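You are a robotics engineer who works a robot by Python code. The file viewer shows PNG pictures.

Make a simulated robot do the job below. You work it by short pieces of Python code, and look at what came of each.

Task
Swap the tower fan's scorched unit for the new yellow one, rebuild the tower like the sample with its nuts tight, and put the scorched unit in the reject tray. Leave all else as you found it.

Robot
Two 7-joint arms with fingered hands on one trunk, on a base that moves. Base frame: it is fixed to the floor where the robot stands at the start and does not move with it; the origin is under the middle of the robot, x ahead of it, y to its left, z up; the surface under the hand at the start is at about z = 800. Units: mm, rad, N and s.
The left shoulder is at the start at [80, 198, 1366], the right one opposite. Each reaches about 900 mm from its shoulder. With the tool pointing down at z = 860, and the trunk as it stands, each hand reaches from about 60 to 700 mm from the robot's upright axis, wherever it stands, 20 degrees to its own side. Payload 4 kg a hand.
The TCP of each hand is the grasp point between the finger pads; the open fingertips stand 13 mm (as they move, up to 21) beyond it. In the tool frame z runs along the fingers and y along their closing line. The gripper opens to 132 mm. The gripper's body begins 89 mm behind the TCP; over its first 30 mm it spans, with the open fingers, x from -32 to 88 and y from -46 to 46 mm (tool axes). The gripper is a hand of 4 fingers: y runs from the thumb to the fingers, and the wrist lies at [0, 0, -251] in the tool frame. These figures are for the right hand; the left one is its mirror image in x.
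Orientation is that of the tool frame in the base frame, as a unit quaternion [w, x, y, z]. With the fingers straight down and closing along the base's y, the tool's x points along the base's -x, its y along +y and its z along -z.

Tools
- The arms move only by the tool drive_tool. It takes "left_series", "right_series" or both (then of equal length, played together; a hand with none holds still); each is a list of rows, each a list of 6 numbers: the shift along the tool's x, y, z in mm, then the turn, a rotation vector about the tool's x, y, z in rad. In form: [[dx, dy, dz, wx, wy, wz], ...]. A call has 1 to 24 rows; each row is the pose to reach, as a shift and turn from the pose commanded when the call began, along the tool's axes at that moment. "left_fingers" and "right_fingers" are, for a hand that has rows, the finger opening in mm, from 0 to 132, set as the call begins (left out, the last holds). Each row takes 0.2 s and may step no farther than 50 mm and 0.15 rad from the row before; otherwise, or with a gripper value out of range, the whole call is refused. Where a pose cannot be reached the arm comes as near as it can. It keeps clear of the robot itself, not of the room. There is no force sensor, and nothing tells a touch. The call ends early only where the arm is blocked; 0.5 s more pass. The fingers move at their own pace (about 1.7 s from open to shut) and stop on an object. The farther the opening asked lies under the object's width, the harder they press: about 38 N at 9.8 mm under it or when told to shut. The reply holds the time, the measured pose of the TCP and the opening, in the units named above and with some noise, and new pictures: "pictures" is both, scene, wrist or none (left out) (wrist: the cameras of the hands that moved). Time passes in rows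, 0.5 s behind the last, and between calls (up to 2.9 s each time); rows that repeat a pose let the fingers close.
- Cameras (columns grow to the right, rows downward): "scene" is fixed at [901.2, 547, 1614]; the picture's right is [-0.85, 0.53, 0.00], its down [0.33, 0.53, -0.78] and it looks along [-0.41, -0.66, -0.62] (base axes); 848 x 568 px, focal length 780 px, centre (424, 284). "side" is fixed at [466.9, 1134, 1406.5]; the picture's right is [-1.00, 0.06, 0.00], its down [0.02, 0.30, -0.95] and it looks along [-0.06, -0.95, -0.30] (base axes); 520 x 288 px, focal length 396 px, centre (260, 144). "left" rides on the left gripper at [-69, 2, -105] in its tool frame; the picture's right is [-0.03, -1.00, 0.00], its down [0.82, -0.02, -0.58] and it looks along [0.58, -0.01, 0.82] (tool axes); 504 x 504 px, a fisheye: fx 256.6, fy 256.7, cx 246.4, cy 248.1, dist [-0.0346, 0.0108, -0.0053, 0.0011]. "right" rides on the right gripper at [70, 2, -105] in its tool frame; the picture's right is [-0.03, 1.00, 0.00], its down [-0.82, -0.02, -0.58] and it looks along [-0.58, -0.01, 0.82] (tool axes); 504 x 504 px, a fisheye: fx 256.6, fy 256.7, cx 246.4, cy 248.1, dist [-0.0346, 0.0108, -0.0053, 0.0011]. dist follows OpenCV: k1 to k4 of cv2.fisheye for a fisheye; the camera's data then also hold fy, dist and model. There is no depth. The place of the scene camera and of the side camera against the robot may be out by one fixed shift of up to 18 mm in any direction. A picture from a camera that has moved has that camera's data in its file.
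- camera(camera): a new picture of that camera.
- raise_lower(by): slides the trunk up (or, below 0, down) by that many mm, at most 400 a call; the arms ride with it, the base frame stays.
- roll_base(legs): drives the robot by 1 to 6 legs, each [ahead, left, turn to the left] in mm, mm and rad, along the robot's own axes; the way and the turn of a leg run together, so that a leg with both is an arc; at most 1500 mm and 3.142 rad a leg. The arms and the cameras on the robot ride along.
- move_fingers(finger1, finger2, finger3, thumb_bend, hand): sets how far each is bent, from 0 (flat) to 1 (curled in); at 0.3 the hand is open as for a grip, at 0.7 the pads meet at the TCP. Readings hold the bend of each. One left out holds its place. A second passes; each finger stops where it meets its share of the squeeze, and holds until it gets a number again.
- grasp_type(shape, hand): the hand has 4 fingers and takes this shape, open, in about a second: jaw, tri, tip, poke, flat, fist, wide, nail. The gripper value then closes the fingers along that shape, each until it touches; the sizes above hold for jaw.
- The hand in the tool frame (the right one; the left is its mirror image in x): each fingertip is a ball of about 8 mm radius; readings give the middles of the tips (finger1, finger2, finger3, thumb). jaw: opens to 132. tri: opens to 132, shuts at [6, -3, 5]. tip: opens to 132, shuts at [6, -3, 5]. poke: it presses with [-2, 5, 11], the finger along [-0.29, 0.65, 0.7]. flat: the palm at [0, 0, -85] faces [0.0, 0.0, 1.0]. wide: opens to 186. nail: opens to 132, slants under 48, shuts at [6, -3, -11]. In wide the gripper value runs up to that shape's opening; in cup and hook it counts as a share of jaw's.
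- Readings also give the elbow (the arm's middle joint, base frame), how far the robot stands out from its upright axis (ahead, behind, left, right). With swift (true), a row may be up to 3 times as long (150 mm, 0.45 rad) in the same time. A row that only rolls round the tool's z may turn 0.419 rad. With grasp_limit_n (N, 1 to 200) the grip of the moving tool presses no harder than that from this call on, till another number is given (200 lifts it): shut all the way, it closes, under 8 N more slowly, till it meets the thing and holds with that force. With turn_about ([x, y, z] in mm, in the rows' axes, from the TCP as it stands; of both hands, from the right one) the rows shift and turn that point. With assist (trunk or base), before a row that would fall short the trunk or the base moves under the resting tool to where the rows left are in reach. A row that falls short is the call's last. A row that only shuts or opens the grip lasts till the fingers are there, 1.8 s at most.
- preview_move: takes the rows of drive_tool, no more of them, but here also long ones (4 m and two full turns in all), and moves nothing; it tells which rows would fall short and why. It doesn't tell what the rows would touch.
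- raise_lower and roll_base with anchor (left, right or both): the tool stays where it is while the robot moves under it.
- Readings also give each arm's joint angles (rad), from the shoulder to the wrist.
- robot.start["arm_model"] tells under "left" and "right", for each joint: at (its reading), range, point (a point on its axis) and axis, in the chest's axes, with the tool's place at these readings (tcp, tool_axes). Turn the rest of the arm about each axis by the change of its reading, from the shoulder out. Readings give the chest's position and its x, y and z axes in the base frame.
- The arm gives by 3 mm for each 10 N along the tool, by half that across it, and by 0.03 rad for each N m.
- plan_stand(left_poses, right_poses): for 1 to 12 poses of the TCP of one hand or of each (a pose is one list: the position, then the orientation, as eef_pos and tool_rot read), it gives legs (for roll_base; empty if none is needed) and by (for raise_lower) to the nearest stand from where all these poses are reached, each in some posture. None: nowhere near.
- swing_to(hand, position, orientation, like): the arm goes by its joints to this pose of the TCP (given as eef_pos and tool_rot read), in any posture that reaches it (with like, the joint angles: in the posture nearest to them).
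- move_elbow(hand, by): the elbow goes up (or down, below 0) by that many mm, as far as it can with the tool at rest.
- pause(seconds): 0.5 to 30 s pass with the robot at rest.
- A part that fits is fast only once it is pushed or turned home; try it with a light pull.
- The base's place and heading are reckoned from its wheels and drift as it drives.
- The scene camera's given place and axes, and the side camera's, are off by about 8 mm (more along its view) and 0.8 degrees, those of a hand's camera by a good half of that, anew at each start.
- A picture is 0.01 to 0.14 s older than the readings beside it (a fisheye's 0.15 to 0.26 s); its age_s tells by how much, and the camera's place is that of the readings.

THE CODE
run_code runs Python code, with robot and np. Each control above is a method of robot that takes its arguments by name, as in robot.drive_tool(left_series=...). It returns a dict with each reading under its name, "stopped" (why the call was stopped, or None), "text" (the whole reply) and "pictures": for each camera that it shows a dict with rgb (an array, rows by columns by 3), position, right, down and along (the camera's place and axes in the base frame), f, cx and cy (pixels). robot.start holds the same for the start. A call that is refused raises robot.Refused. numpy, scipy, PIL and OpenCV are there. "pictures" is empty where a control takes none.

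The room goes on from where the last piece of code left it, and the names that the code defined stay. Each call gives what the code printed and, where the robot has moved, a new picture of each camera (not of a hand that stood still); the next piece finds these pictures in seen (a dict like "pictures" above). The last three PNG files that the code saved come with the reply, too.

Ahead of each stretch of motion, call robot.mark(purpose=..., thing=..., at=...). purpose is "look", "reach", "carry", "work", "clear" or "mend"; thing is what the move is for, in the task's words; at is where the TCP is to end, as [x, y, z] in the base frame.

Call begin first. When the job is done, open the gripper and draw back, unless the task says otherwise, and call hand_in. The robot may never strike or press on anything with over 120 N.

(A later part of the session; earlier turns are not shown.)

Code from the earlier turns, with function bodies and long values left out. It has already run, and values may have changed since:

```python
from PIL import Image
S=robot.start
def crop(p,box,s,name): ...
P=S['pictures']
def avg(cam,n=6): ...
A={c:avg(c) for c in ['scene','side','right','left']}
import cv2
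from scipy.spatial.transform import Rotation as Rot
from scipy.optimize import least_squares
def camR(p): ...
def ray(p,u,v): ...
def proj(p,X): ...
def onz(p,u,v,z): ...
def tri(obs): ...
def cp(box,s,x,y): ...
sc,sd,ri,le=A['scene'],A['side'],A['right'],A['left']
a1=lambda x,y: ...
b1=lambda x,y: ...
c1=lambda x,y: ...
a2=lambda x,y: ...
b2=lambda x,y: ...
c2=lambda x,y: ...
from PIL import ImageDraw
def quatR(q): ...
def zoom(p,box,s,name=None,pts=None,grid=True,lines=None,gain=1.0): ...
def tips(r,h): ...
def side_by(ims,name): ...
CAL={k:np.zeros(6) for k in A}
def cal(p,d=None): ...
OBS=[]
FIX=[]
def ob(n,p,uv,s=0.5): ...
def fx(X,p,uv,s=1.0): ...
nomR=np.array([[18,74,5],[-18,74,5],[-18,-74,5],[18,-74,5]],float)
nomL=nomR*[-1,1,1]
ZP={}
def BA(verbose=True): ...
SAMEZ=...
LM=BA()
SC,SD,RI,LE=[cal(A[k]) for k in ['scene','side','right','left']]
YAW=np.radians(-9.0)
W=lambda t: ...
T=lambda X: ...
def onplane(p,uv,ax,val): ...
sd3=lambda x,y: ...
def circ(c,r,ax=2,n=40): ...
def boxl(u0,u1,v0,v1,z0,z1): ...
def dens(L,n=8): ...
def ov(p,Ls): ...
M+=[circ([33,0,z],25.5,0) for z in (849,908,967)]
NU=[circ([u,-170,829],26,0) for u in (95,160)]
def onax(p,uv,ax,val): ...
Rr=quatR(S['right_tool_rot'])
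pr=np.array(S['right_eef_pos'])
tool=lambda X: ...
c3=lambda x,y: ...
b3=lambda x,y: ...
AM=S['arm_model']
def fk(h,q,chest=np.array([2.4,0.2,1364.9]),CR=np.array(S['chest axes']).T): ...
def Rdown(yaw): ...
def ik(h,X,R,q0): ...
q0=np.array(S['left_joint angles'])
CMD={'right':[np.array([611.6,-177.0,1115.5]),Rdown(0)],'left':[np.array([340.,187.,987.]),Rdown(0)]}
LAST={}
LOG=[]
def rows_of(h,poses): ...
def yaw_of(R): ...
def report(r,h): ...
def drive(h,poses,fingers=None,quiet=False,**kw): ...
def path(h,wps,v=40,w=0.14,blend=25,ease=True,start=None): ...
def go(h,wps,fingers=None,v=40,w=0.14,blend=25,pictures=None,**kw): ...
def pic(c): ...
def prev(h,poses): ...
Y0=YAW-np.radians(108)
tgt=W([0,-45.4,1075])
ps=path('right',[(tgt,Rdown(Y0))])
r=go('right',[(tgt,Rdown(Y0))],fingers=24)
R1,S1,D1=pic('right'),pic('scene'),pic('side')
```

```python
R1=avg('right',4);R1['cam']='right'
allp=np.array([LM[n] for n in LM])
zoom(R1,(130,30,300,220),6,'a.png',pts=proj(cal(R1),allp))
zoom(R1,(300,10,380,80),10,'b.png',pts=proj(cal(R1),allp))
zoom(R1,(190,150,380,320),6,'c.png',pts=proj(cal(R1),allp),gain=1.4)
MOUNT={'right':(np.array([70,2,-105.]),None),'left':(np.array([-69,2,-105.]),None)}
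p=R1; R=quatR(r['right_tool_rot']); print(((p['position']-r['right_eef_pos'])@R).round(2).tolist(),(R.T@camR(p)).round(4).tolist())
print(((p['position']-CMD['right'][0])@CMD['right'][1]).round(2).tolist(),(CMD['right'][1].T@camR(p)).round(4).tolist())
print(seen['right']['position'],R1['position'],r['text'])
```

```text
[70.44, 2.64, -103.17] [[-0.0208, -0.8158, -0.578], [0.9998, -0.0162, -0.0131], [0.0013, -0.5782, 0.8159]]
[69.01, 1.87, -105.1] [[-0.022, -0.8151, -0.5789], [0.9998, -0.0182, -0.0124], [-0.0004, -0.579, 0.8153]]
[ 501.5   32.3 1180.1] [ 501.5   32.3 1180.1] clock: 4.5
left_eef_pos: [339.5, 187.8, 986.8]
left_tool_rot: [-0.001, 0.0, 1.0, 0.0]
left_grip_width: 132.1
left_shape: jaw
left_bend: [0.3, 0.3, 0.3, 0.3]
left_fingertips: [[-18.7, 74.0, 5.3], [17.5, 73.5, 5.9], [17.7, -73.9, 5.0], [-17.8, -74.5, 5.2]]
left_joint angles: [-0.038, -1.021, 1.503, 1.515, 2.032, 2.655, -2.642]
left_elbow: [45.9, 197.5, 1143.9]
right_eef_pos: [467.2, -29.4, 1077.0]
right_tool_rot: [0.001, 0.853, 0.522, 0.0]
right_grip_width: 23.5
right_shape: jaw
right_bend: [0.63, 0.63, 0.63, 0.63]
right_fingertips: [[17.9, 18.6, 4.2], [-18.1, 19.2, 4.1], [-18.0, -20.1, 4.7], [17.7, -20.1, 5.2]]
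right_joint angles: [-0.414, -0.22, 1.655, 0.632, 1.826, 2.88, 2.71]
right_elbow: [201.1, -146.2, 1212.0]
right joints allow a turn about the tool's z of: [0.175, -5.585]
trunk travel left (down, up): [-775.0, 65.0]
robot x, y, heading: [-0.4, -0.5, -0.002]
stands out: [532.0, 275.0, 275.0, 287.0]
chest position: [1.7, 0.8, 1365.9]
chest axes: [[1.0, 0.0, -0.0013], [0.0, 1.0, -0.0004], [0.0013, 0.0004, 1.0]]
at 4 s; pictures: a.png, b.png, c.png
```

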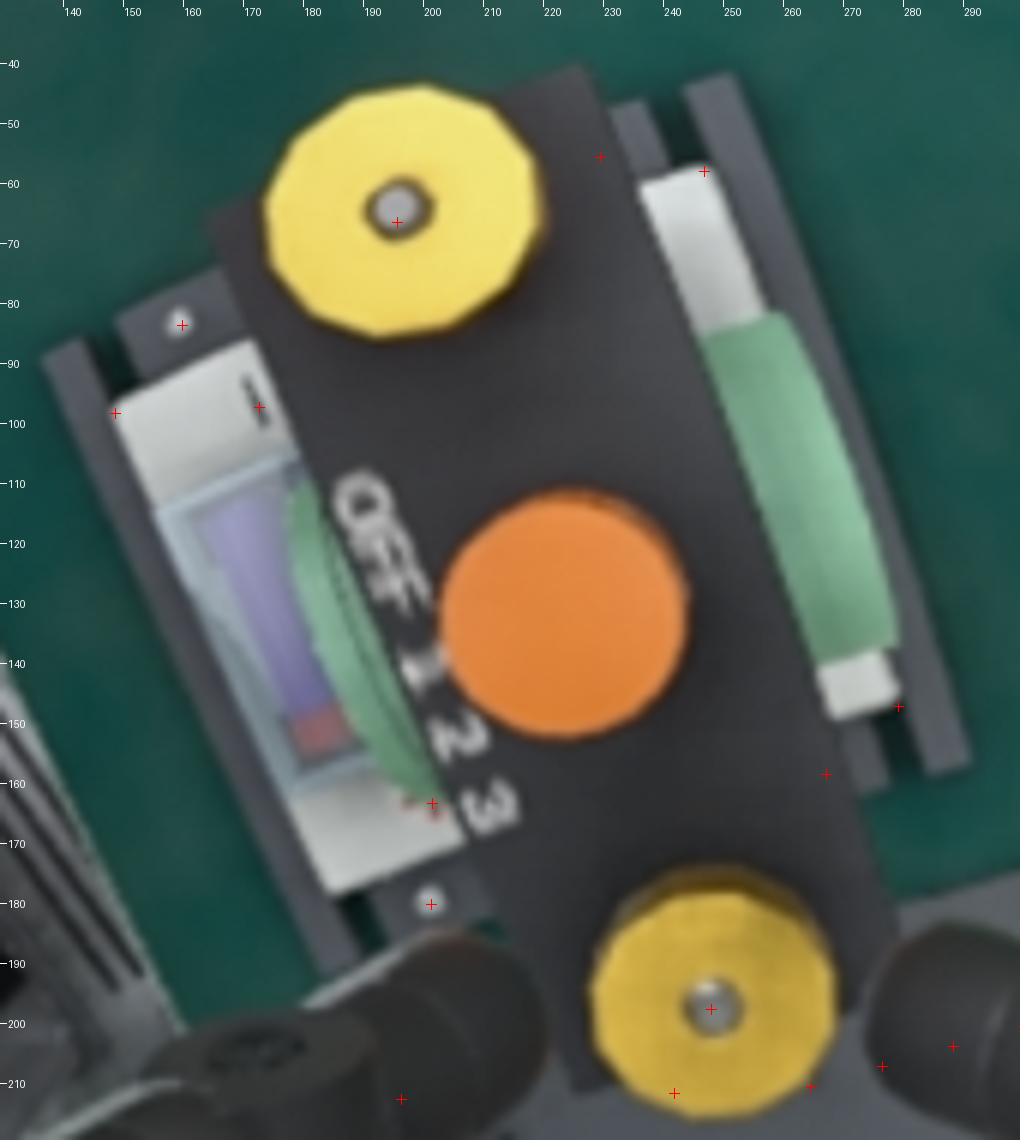

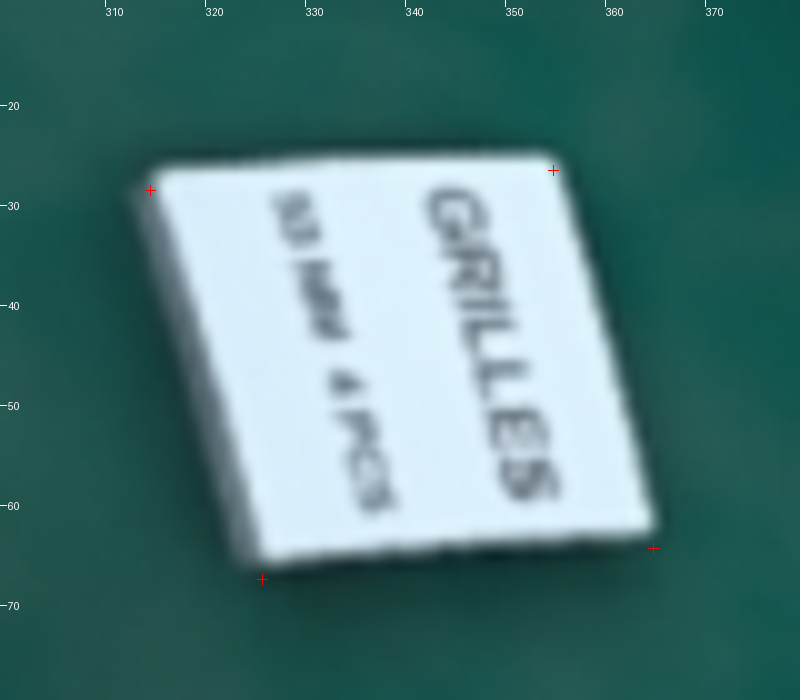

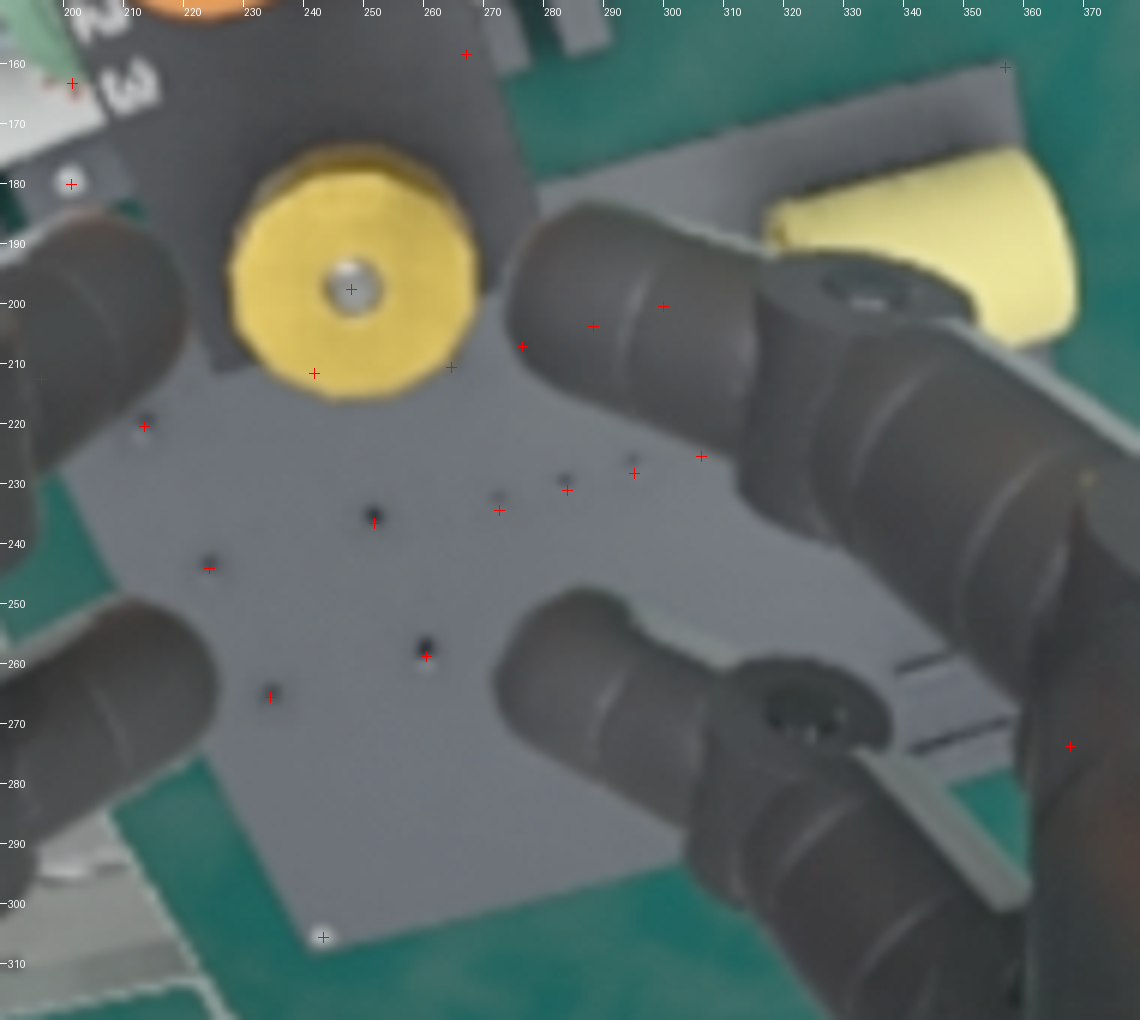

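```python
a4=lambda x,y:cp((130,30),6,x,y); c4=lambda x,y:cp((190,150),6,x,y); b4=lambda x,y:cp((300,10),10,x,y)
OBS[:]=[o for o in OBS if not(o[0] in('nutR','nutL') and o[1] is sc)]
ob('nutR',sc,(484.5,298.3));ob('nutL',sc,(521.4,346.7))
ob('nutR',R1,a4(714,1005));ob('nutL',R1,a4(402,210))
ob('knob',R1,a4(561,618));ob('knob',sc,(502.2,319.3));ob('knob',sd,(228.5,146.7),0.7)
ob('sNL',R1,a4(179,322));ob('sNR',R1,a4(430,902));ob('bNL',R1,a4(111,403));ob('bFR',R1,a4(901,700),0.7);ob('bFL',R1,a4(708,163),0.7);ob('minus',R1,a4(256,402))
for n,q in [('g1',(657,531)),('g2',(264,561)),('g3',(154,172)),('g4',(555,154))]: ob(n,R1,b4(*q))
ob('mNR',R1,c4(322,937));ob('cFL',R1,c4(1008,60),0.7)
for n,q in [('p1',(426,650)),('p2',(374,516)),('p4',(272,694)),('p5',(210,565)),('p6',(145,425)),('s0',(499,497)),('s1',(566,480)),('s2',(633,460))]: ob(n,R1,c4(*q),0.8)
ob('tFL',R1,a4(584,62));ob('tFL',sc,(508,370.7));ob('tFL',sd,sd3(990,206),0.8)
ob('tNL',R1,a4(202,220));ob('tNL',sc,(542.5,359));ob('tNL',sd,sd3(1113,208),0.8)
ob('tNR',R1,a4(576,1093));ob('tNR',sd,(238,147),1)
ob('tFR',sc,(463.5,307.2));ob('tFR',ri,c1(385,185),1)
SAMEZ.append(['tFL','tNL','tNR','tFR'])
LM=BA()
for n in ['nutR','nutL','knob','tFL','tNL','tNR','tFR','bFL','bNL','bFR','cFL','mNR','p1']: print(n,LM[n],T(LM[n]))
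SC,SD=cal(sc),cal(sd)
print('nut r',[np.linalg.norm(onz(cal(R1),*a4(*q),LM['nutR'][2])-LM['nutR']).round(1) for q in [(590,1005),(836,995),(714,891),(714,1117)]])
print('knob r',[np.linalg.norm(onz(cal(R1),*a4(*q),LM['knob'][2])-LM['knob']).round(1) for q in [(439,620),(683,615),(560,738),(565,498)]])
Rr=quatR(r['right_tool_rot']); pr=CMD['right'][0]; tool=lambda X:(X-pr)@CMD['right'][1]
def ontool(p,uv,ax,val):
    o,d=ray(p,*uv); o=tool(o); d=d@CMD['right'][1]; return o+d*(val-o[ax])/d[ax]
b5=lambda x,y:cp((430,180),5,x,y)
for q in [(88,355),(143,471),(442,434)]: print(ontool(SC,b5(*q),0,28))
for q in [(c4(863,288)),a4(258,1048)]: print(ontool(cal(R1),q,0,28))
```

```text
scene [ 4.9 -6.  -0.3] [-0.06, -0.81, 0.75]
side [ 6.1  1.9 -0.5] [-0.54, 0.36, 0.27]
right [-2.5  2.1  2. ] [0.76, 0.46, -0.02]
left [-4.3  0.1 -4.5] [0.42, 0.71, -0.12]
bad [('tFR', 'right', [-1.6, 0.1])]
fix [('right', [0.3, 1.3]), ('right', [0.2, 0.1]), ('right', [-0.9, -0.8]), ('right', [-0.4, 0.2]), ('left', [-0.1, 0.4]), ('left', [-0.1, -0.3]), ('left', [-0.4, -0.4]), ('left', [-0.4, 0.6]), ('scene', [-0.8, 0.1]), ('scene', [-0.2, -0.2]), ('scene', [0.5, 0.2]), ('scene', [-0.2, -1.9]), ('scene', [-0.5, -0.5]), ('side', [-0.0, 0.7]), ('side', [0.3, 0.5]), ('side', [0.6, 0.4]), ('side', [0.0, 0.6]), ('side', [0.6, 0.6]), ('side', [0.2, 0.4])]
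nutR [ 469.1  -28.5 1025.9] [   0.6  -45.5 1025.9]
nutL [ 483.4   61.7 1026. ] [   0.6   45.9 1026. ]
knob [ 476.4   16.8 1029.7] [   0.7    0.4 1029.7]
tFL [ 506.7   70.6 1009.3] [  22.2   58.3 1009.3]
tNL [ 463.4   76.9 1009.4] [ -21.5   57.7 1009.4]
tNR [ 445.6  -37.2 1009.4] [ -21.2  -57.7 1009.4]
tFR [ 488.3  -44.  1009.6] [  22.   -57.7 1009.6]
bFL [527.2  79.4 816.6] [ 41.1  70.2 816.6]
bNL [382.  102.  816.7] [-105.9   69.8  816.7]
bFR [506.7 -57.9 816.6] [ 42.3 -68.6 816.6]
cFL [ 613.8 -131.5  804.4] [ 159.7 -124.5  804.4]
mNR [ 302.5 -328.3  803.3] [-117.  -367.7  803.3]
p1 [ 392.4 -227.6  808.5] [ -44.  -254.1  808.5]
nut r [np.float64(13.4), np.float64(13.3), np.float64(13.3), np.float64(13.6)]
knob r [np.float64(11.9), np.float64(11.7), np.float64(12.3), np.float64(12.2)]
[ 28.   48.2 -45.4]
[ 28.   36.  -12.7]
[ 28.  -30.7 -17.6]
[ 28.   33.4 -15.6]
[ 28.  -28.3 -19.7]
at 4 s; pictures: none, as the robot has not moved
```

```python
O=np.array([476.25,16.6,0]); NR=np.array([469.1,-28.5,0]); NL=np.array([483.4,61.7,0])
up=lambda p,z:np.array([p[0],p[1],z],float)
r=go('right',[(up(NR,1027.5),Rdown(Y0))],v=18)
R2,S2=pic('right'),pic('scene')
def camtcp(p,h='right'):
    m={'right':np.array([69.3,2,-105.]),'left':np.array([-69.3,2,-105.])}[h]; return p['position']-CMD[h][1]@m
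print(T(camtcp(R2)))
M=[circ([0,s*45.7,z],13.4) for s in(-1,1) for z in (1015,1025.5)]+[circ([0,0,1029.7],12)]
TT=[circ([18*a,20*b,5],8) for a in(-1,1) for b in(-1,1)]
zoom(R2,(160,110,340,310),5,'a.png',lines=ov(cal(R2),M),gain=1.4)
zoom(S2,(440,260,540,360),9,'b.png',gain=1.4)
```

```text
right t=5.9 T [  -3.2  -47.3 1027.9] cmdT [  -0.   -45.7 1027.5] rot err [-3.  1. -1.] yaw -2.04 w 23.5 q [-0.41, -0.22, 1.42, 0.85, 1.9, 2.8, 2.79] stopped: None
[  -1.3  -46.5 1026.6]
at 6 s; pictures: scene, right, side, a.png, b.png
```

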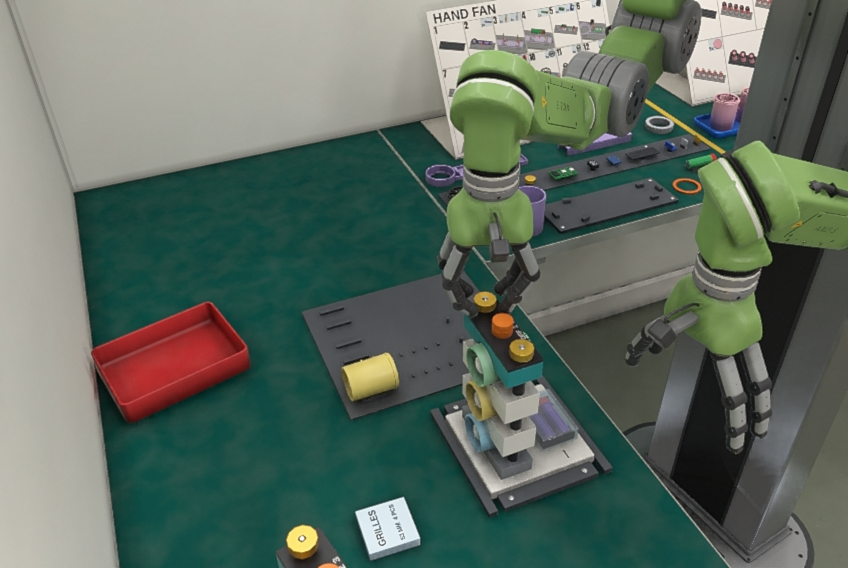

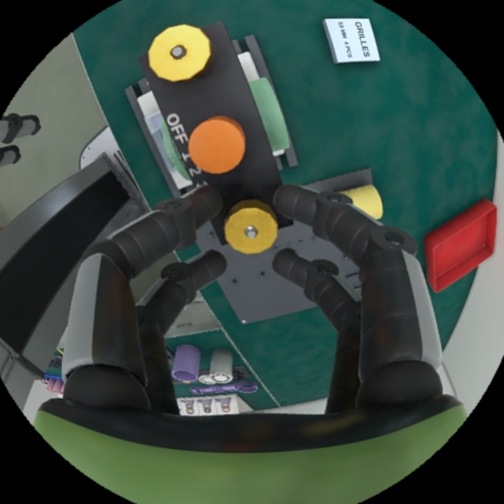

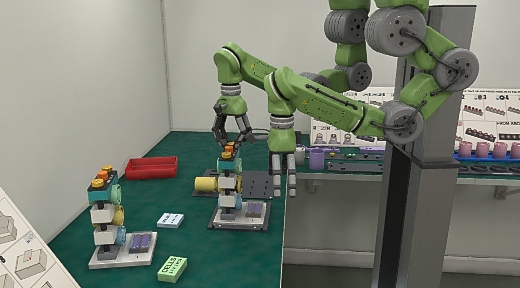

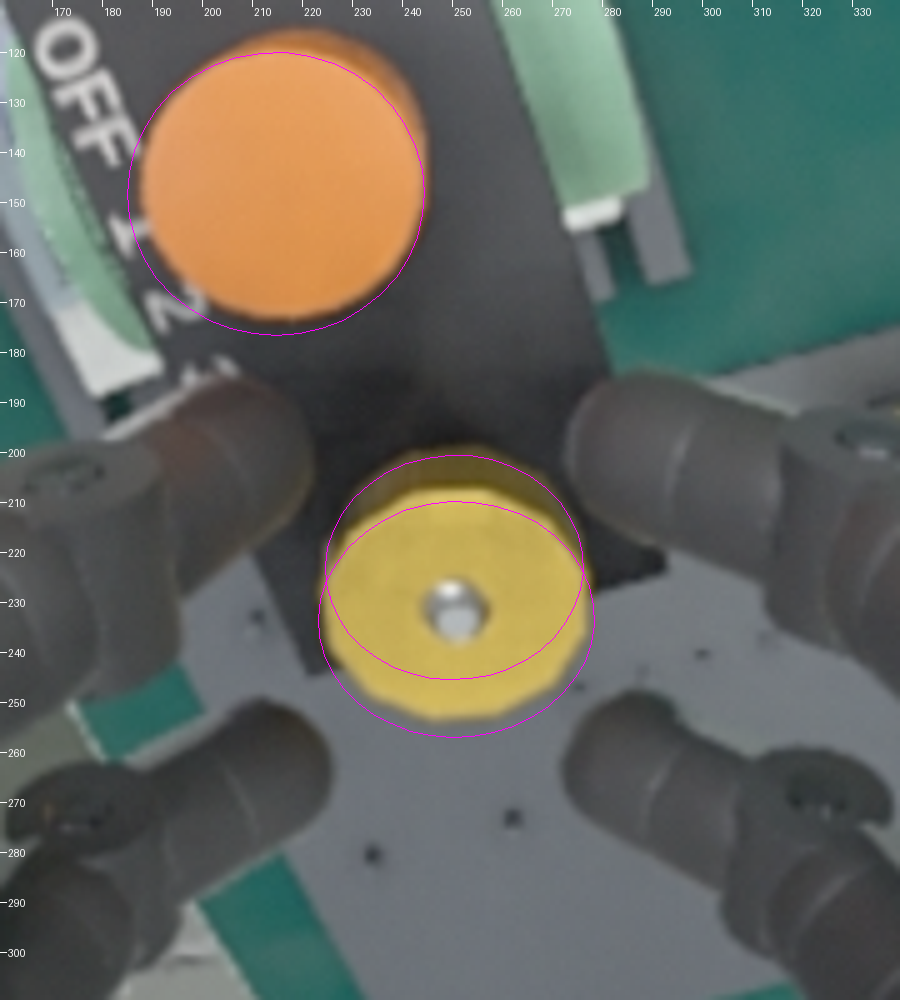

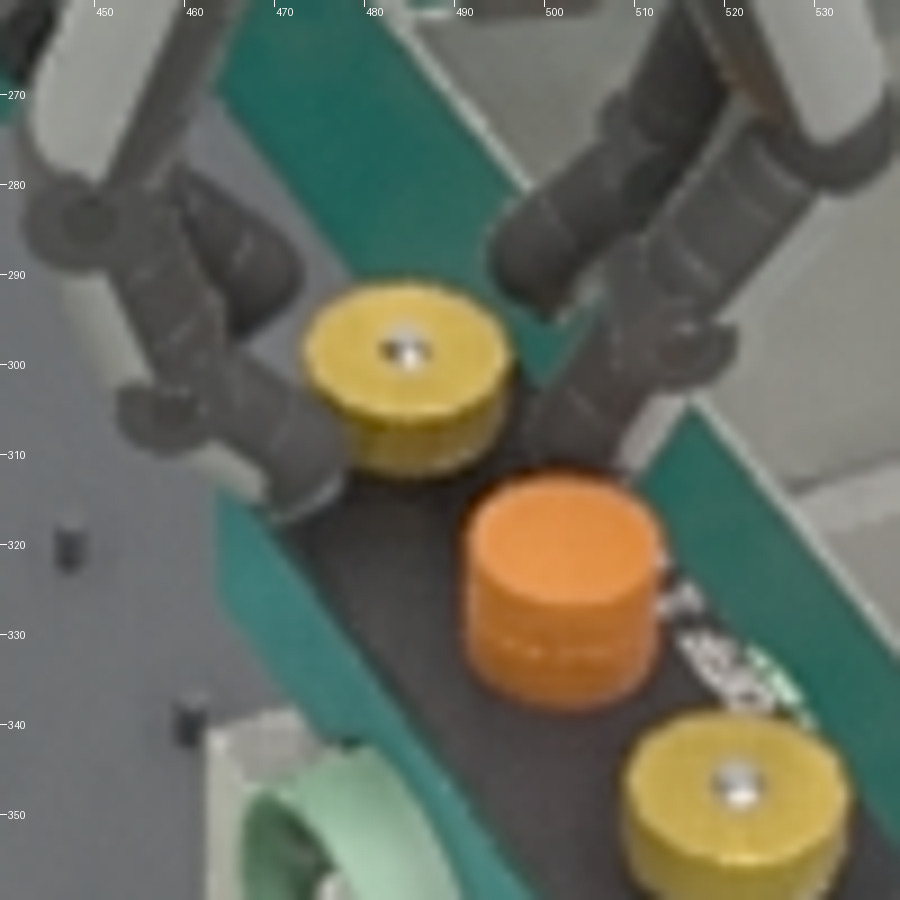

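```python
PP={}  # per-picture pose noise
def cal(p,d=None,e=None):
    d=CAL[p['cam']] if d is None else d
    e=PP.get(id(p)) if e is None else e
    if e is not None: d=d+e
    R=camR(p); q=dict(p); q['position']=np.array(p['position'])+R@d[:3]; R2=R@Rot.from_rotvec(d[3:]).as_matrix()
    q['right'],q['down'],q['along']=R2.T; return q
def toolcam(h):
    c=dict(A[h]); Rm={'right':np.array([[-0.0225,-0.8155,-0.5783],[0.9997,-0.0180,-0.0135],[0.0006,-0.5785,0.8157]]),'left':np.array([[-0.0236,0.8158,0.5779],[-0.9997,-0.0193,-0.0135],[0.0001,-0.5781,0.8159]])}[h]
    c['position']=np.array([69.5 if h=='right' else -69.4,2,-105.]); c['right'],c['down'],c['along']=Rm.T; return c
TC={h:toolcam(h) for h in('right','left')}
FIX[:]=[f for f in FIX if f[1] is not ri and f[1] is not le]
for X,uv in zip(nomR,[(389.5,201),(374.3,258.7),(123.5,264.5),(105.3,208)]): fx(X,TC['right'],uv,1.5)
for X,uv in zip(nomL,[(114.3,206.5),(127.8,261),(368,265.8),(385,213.5)]): fx(X,TC['left'],uv,1.5)
for X,uv in zip([[18,19.75,4.7],[-18,19.75,4.7],[-18,-19.75,4.7],[18,-19.75,4.7]],[(289,199.8),(286.4,262.1),(211.6,264),(206,201.5)]): fx(X,TC['right'],uv,0.8)
a5=lambda x,y:cp((160,110),5,x,y)
ob('nutR',R2,a5(456,604));ob('knob',R2,a5(282,183));ob('tNR',R2,a5(311,675));ob('tFR',R2,a5(668,570));ob('p1',R2,a5(512,818),0.8);ob('p4',R2,a5(373,856),0.8);ob('bNL',R2,(132.5,102),3)
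OBS.pop()
from scipy.sparse import lil_matrix
def BA(verbose=True):
    names=sorted({o[0] for o in OBS}); cams=list(CAL)
    X0=[]
    for n in names:
        oo=[(cal(p),u,v) for m,p,u,v,s in OBS if m==n]
        X0.append(tri(oo)[0] if len(oo)>1 else onz(*oo[0],ZP[n][0]))
    pics={id(o[1]):o[1] for o in OBS+FIX}
    hp=[i for i,p in pics.items() if p['cam'] in('right','left') and p is not TC[p['cam']]]
    x0=np.concatenate([CAL[c] for c in cams]+[PP.get(i,np.zeros(6)) for i in hp]+X0); nc=len(cams); nh=len(hp)
    gi={i:[k for k,o in enumerate(OBS) if id(o[1])==i] for i in pics}; ni={n:k for k,n in enumerate(names)}
    uv=np.array([o[2:4] for o in OBS]); sg=np.array([o[4] for o in OBS]); oi=np.array([ni[o[0]] for o in OBS])
    def res(x,split=False):
        D={c:x[6*i:6*i+6] for i,c in enumerate(cams)}; E={i:x[6*(nc+k):6*(nc+k)+6] for k,i in enumerate(hp)}; XX=x[6*(nc+nh):].reshape(-1,3); X=dict(zip(names,XX))
        Q={i:cal(p,D[p['cam']],E.get(i,np.zeros(6))) for i,p in pics.items()}
        r1=np.zeros((len(OBS),2))
        for i,k in gi.items():
            if k: r1[k]=(proj(Q[i],XX[oi[k]])-uv[k])/sg[k,None]
        r2=[(proj(Q[id(p)],Y)-(u,v))/s for Y,p,u,v,s in FIX]
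        r3=[D[c]/(np.array([12,12,14,.012,.012,.012]) if c in('scene','side') else np.array([3,3,3,.006,.006,.006])) for c in cams]+[E[i]/np.array([.7,.7,.7,.0015,.0015,.0015]) for i in hp]
        r4=[[(X[n][2]-z)/s] for n,(z,s) in ZP.items()]
        for grp in SAMEZ:
            zs=np.array([X[n][2] for n in grp]); r4.append((zs-zs.mean())/0.3)
        if split: return r1,r2,D,X,E
        return np.concatenate([r1.ravel()]+r2+r3+r4)
    sol=least_squares(res,x0,x_scale='jac',loss='soft_l1',f_scale=1.5,max_nfev=25)
    r1,r2,D,X,E=res(sol.x,True); CAL.update(D); PP.update(E)
    if verbose:
        for c in D: print(c,D[c][:3],np.degrees(D[c][3:]).round(2).tolist())
        print('pp',[e[:3].round(1).tolist() for e in E.values()])
        print('bad',[(o[0],o[1]['cam'],r.round(1).tolist()) for o,r in zip(OBS,r1) if np.abs(r).max()>1.6])
        print('fix',[(o[1]['cam'],r.round(1).tolist()) for o,r in zip(FIX,r2) if np.abs(r).max()>1])
    return X
LM=BA()
for n in ['nutR','nutL','knob','tFL','tNL','tNR','tFR','bFL','cFL','mNR','p1']: print(n,LM[n],T(LM[n]))
tc=cal(TC['right'])
for z in (0,2,4): print('nut in tool',onz(tc,*a5(456,604),z), 'radius',np.linalg.norm(onz(tc,*a5(321,604),z)-onz(tc,*a5(591,604),z))/2)
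def truetcp(p,h='right'):
    q=cal(p); t=cal(TC[h]); R=camR(q)@camR(t).T; return q['position']-R@t['position'],R
print(T(truetcp(R2)[0]),T(truetcp(R1)[0]))
```

```text
scene [ 3.5 -6.7  0.8] [-0.12, -0.73, 0.75]
side [ 5.4  0.8 -1.5] [-0.61, 0.4, 0.26]
right [-2.2  2.1  2.9] [0.79, 0.41, -0.01]
left [-3.1 -0.8 -4.6] [0.2, 0.47, -0.16]
pp [[-0.2, -0.4, -0.1], [0.1, -0.1, -0.2], [0.1, -0.2, 0.7], [-0.2, 1.7, -0.7]]
bad [('tFR', 'right', [-1.8, -0.2])]
fix [('scene', [0.2, -2.0]), ('right', [0.0, 1.4]), ('right', [1.5, 0.5]), ('right', [-1.2, -0.4]), ('right', [0.7, -1.2])]
nutR [ 469.   -28.6 1025. ] [  -0.1  -45.8 1025. ]
nutL [ 483.3   61.  1025. ] [  -0.   45. 1025.]
knob [ 476.3   15.9 1028.8] [   0.1   -0.7 1028.8]
tFL [ 506.5   69.8 1008.4] [  21.6   57.3 1008.4]
tNL [ 463.3   76.2 1008.5] [ -22.1   56.8 1008.5]
tNR [ 445.6  -37.5 1008.5] [ -21.8  -58.3 1008.5]
tFR [ 487.9  -44.3 1008.7] [  21.   -58.3 1008.7]
bFL [527.   79.  815.7] [ 40.3  69.6 815.7]
cFL [ 613.4 -131.8  803.3] [ 158.7 -125.1  803.3]
mNR [ 302.  -328.2  802. ] [-118.2 -367.8  802. ]
p1 [ 391.7 -227.6  807.2] [ -45.3 -254.4  807.2]
nut in tool [4.7 1.1 0. ] radius 12.740762269766606
nut in tool [3.6 1.1 2. ] radius 12.98613092936041
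nut in tool [2.4 1.2 4. ] radius 13.231499588954216
[  -2.   -47.7 1028.3] [  -0.8  -46.4 1074.5]
at 6 s; pictures: none, as the robot has not moved
```

```python
p0,R0=CMD['right']; pn=p0+R0@np.array([2.3,1.0,0])
robot.mark(purpose='work',thing='right nut',at=pn.tolist())
r=drive('right',[(pn,R0)]*3,fingers=0)
print(r['right_fingertips'],r['right_bend'])
R3,S3=pic('right'),pic('scene'); print(T(truetcp(R3)[0]))
zoom(R3,(160,110,340,310),5,'a.png',gain=1.4)
zoom(S3,(440,260,540,360),9,'b.png',gain=1.4)
```

```text
right t=7.0 T [  -1.9  -44.8 1030.3] cmdT [   1.7  -43.8 1027.5] rot err [-1.  2. -1.] yaw -2.04 w 0.0 q [-0.42, -0.21, 1.41, 0.85, 1.9, 2.8, 2.79] stopped: None
[[17.7, 8.8, 5.9], [-18.2, 10.8, 6.3], [-17.7, -9.9, 6.4], [17.7, -6.5, 4.8]] [0.7, 0.69, 0.69, 0.7]
[  -0.7  -44.8 1026.5]
at 7 s; pictures: scene, right, side, a.png, b.png
```

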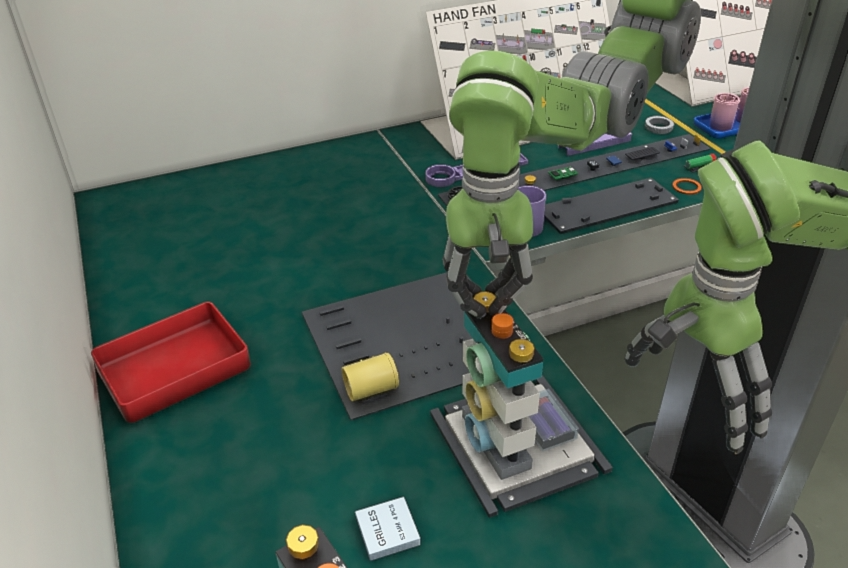

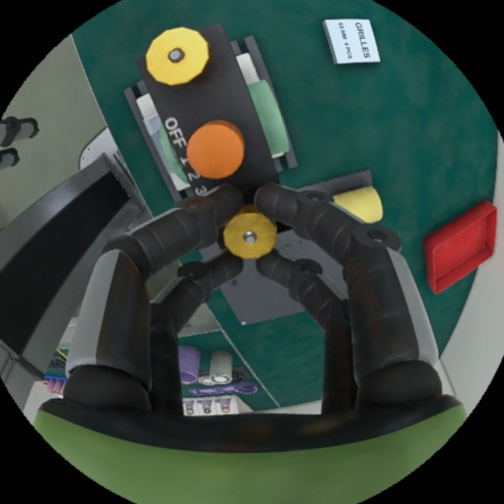

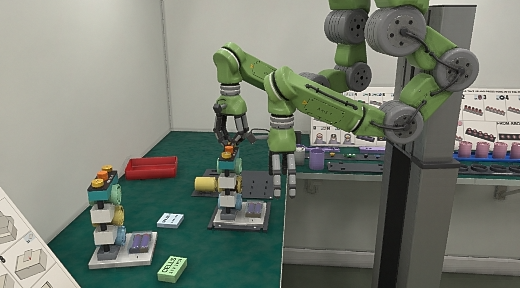

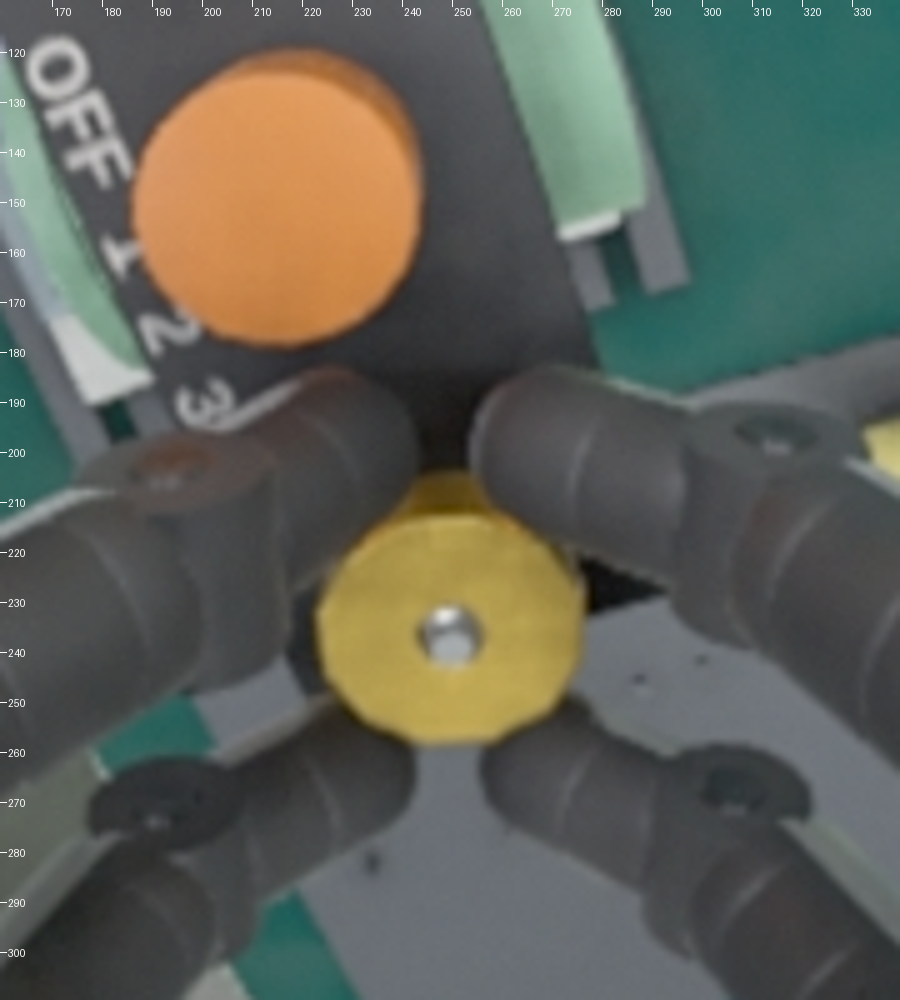

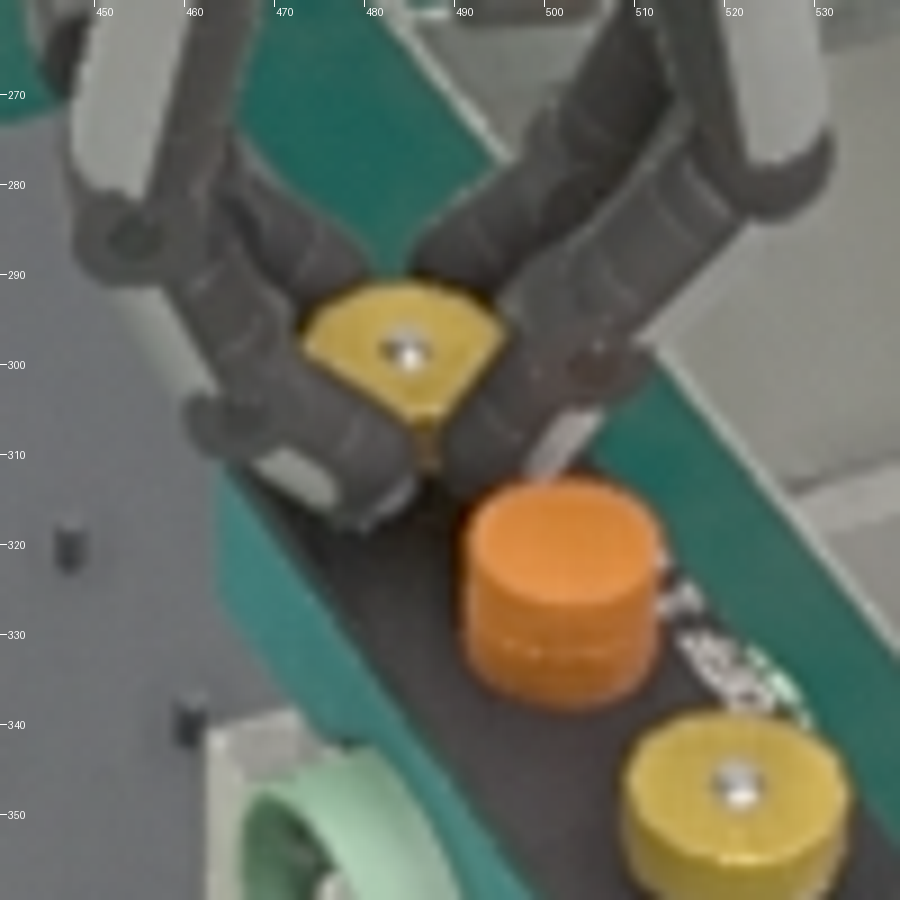

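```python
def roll(h,yaws,z=None,fingers=None,**kw):
    p0=CMD[h][0]; ps=[(p0 if z is None else up(p0,zz),Rdown(y)) for y,zz in zip(yaws,z if z is not None else yaws)]
    rows=[]; y0=YW[h]
    for (p,R),y in zip(ps,yaws): rows.append([0,0,float(p0[2]-p[2]),0,0,float(-(y-y0))])
    a={h+'_series':rows}
    if fingers is not None: a[h+'_fingers']=fingers
    r=robot.drive_tool(**a,**kw); LAST['r']=r; CMD[h]=[ps[-1][0],ps[-1][1]]; YW[h]=yaws[-1]; LOG.append((h,CMD[h],r)); report(r,h)
    if r['stopped']: print(r['text'])
    return r
YW={'right':Y0,'left':0}
r=roll('right',Y0+np.array([0.08,0.22,0.42,0.62,0.785]))
print(r['right_fingertips'],r['right_bend'])
R4,S4=pic('right'),pic('scene'); print(T(truetcp(R4)[0]))
side_by([zoom(R3,(200,170,300,290),7,gain=1.4),zoom(R4,(200,170,300,290),7,gain=1.4)],'a.png')
zoom(S4,(440,260,540,360),9,'b.png',gain=1.4)
```

```text
right t=8.4 T [  -1.3  -44.7 1027.8] cmdT [   1.7  -43.8 1027.5] rot err [-3.  7.  0.] yaw -1.26 w 0.0 q [-0.41, -0.26, 1.53, 0.7, 2.06, 2.62, 2.15] stopped: None
[[18.0, 2.4, 2.1], [-17.5, 4.1, 3.0], [-18.8, -1.0, 1.9], [19.4, -1.4, 3.0]] [0.73, 0.72, 0.74, 0.73]
[   0.8  -45.3 1028.3]
at 8 s; pictures: scene, right, side, a.png, b.png
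```

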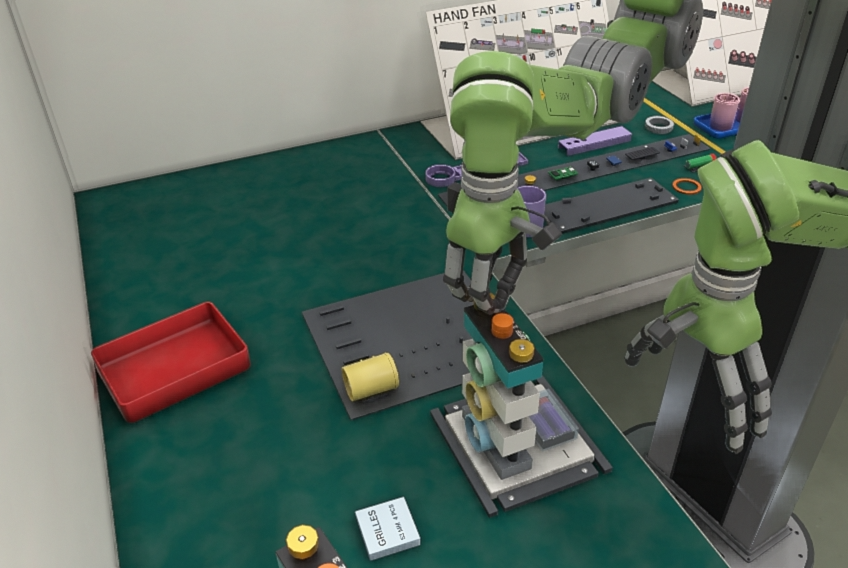

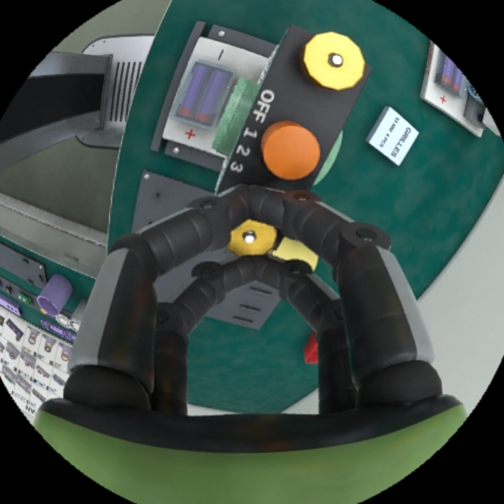

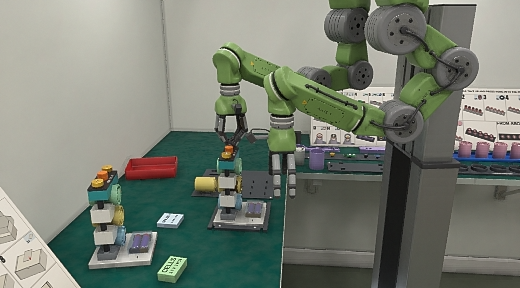

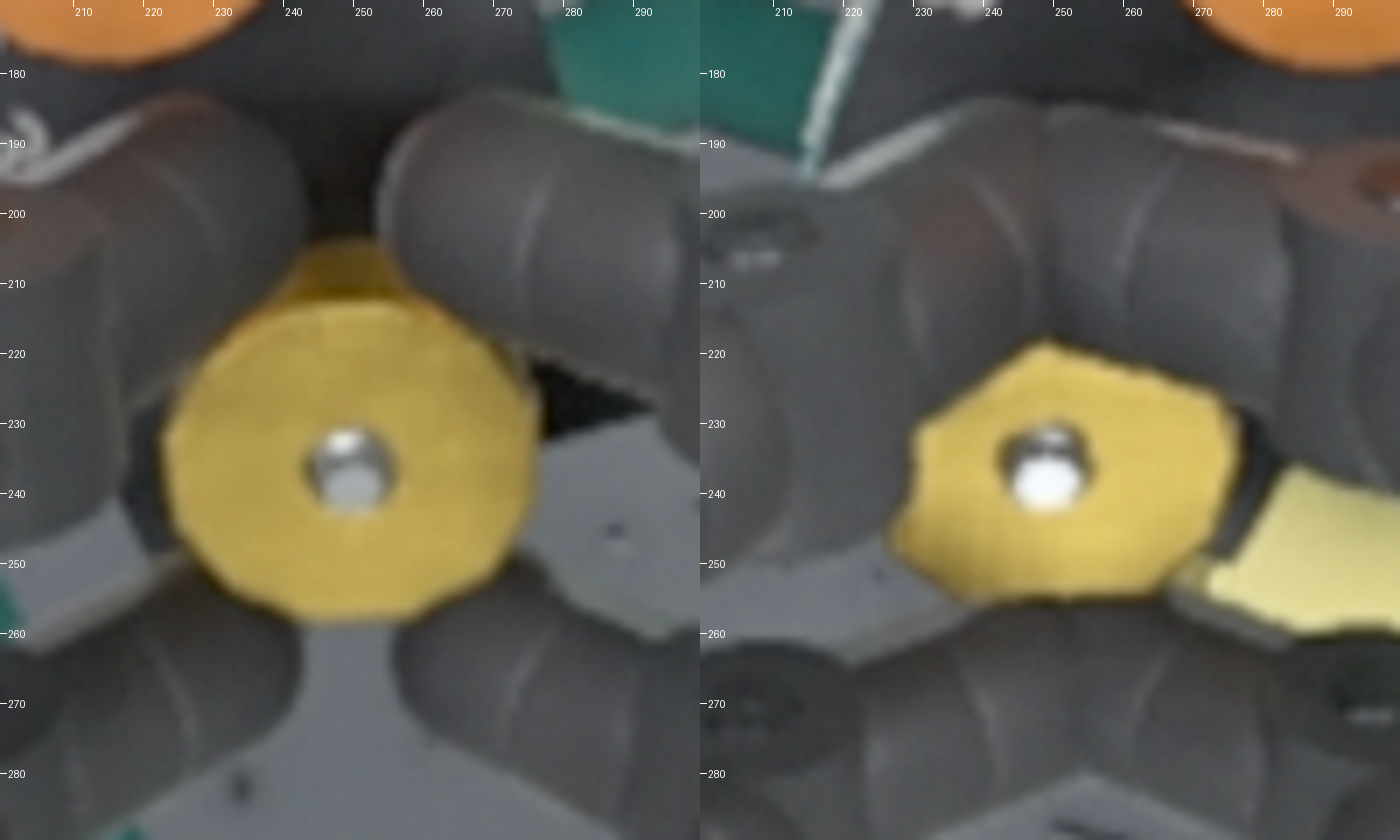

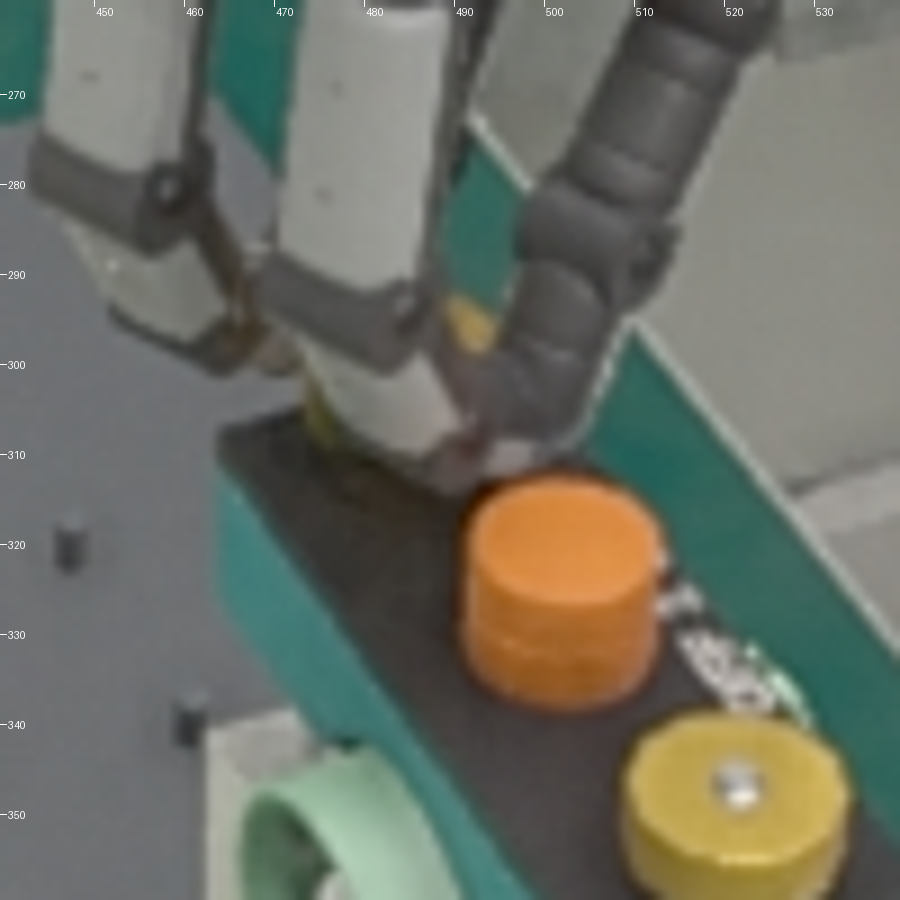

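```python
def ortho(p,c,z,half=22,res=0.06,Rm=None):
    """view of the plane at height z round c; up=+x (or the first axis of Rm), left=+y"""
    Rm=np.eye(3) if Rm is None else Rm
    n=int(2*half/res); g=(np.arange(n)-n/2+0.5)*res; a,b=np.meshgrid(-g,-g,indexing='ij')
    X=np.array([c[0],c[1],z])+a[...,None]*Rm[:,0]+b[...,None]*Rm[:,1]
    uv=proj(p,X).astype(np.float32)
    return cv2.remap(p['rgb'],uv[...,0],uv[...,1],cv2.INTER_CUBIC)
def show_ortho(p,c,z,half=22,res=0.1,Rm=None,rings=(13.2,),gain=1.3):
    o=ortho(p,c,z,half,res,Rm); o=(255*(o/255.)**(1/gain)).astype(np.uint8); im=Image.fromarray(o); d=ImageDraw.Draw(im); m=im.width/2
    d.line([(m-8,m),(m+8,m)],fill='red');d.line([(m,m-8),(m,m+8)],fill='red')
    for k in range(12):
        a=np.radians(30*k); d.line([(m+np.sin(a)*15/res,m-np.cos(a)*15/res),(m+np.sin(a)*17/res,m-np.cos(a)*17/res)],fill='red')
    return im
R4a=avg('right',4);R4a['cam']='right'
side_by([show_ortho(cal(q),NR,1025,res=0.09) for q in (R2,R3,R4a)],'a.png')
side_by([zoom(R3,(234,220,264,250),20,gain=1.),zoom(R4a,(234,220,264,250),20,gain=1.)],'b.png')
```

```text
at 8 s; pictures: a.png, b.png
```

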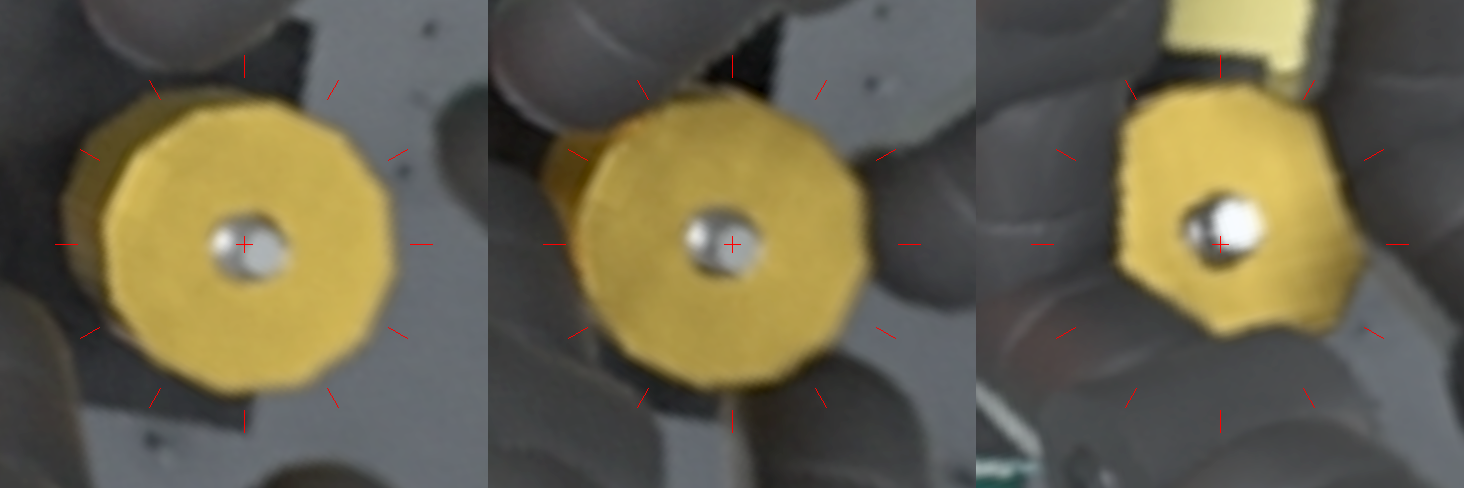

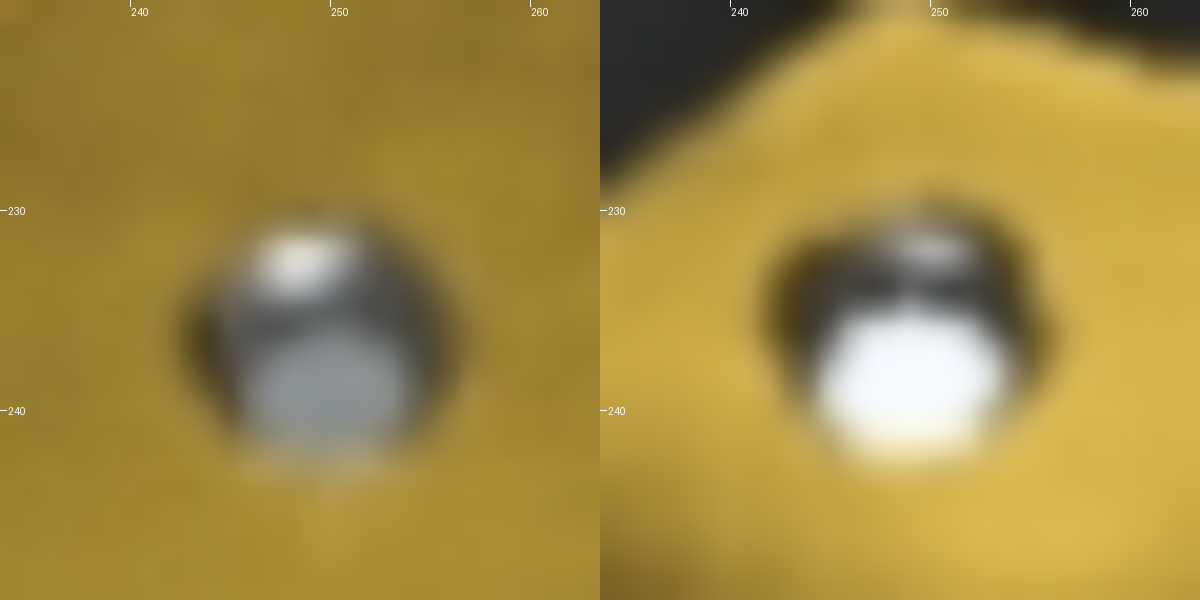

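```python
y=YW['right']
r=roll('right',y+np.array([0.2,0.55,0.95,1.35,1.68,1.833]))
print(r['right_fingertips'],r['right_bend'])
R5=avg('right',3);R5['cam']='right';S5=pic('scene'); print(T(truetcp(R5)[0]))
side_by([zoom(R4a,(210,205,290,270),9,gain=1.4),zoom(R5,(210,205,290,270),9,gain=1.4)],'a.png')
zoom(S5,(440,260,540,360),9,'b.png',gain=1.4)
```

```text
right t=10.0 T [  -1.3  -46.2 1027.4] cmdT [   1.7  -43.8 1027.5] rot err [-2.  1. -0.] yaw 0.58 w 0.0 q [-0.41, -0.26, 1.61, 0.63, 2.05, 2.63, 0.32] stopped: None
[[18.0, 2.4, 2.1], [-17.5, 4.1, 3.0], [-18.8, -1.0, 1.9], [18.8, -3.1, 3.2]] [0.73, 0.72, 0.74, 0.73]
[  -0.1  -46.4 1028.3]
at 10 s; pictures: scene, right, side, a.png, b.png
```

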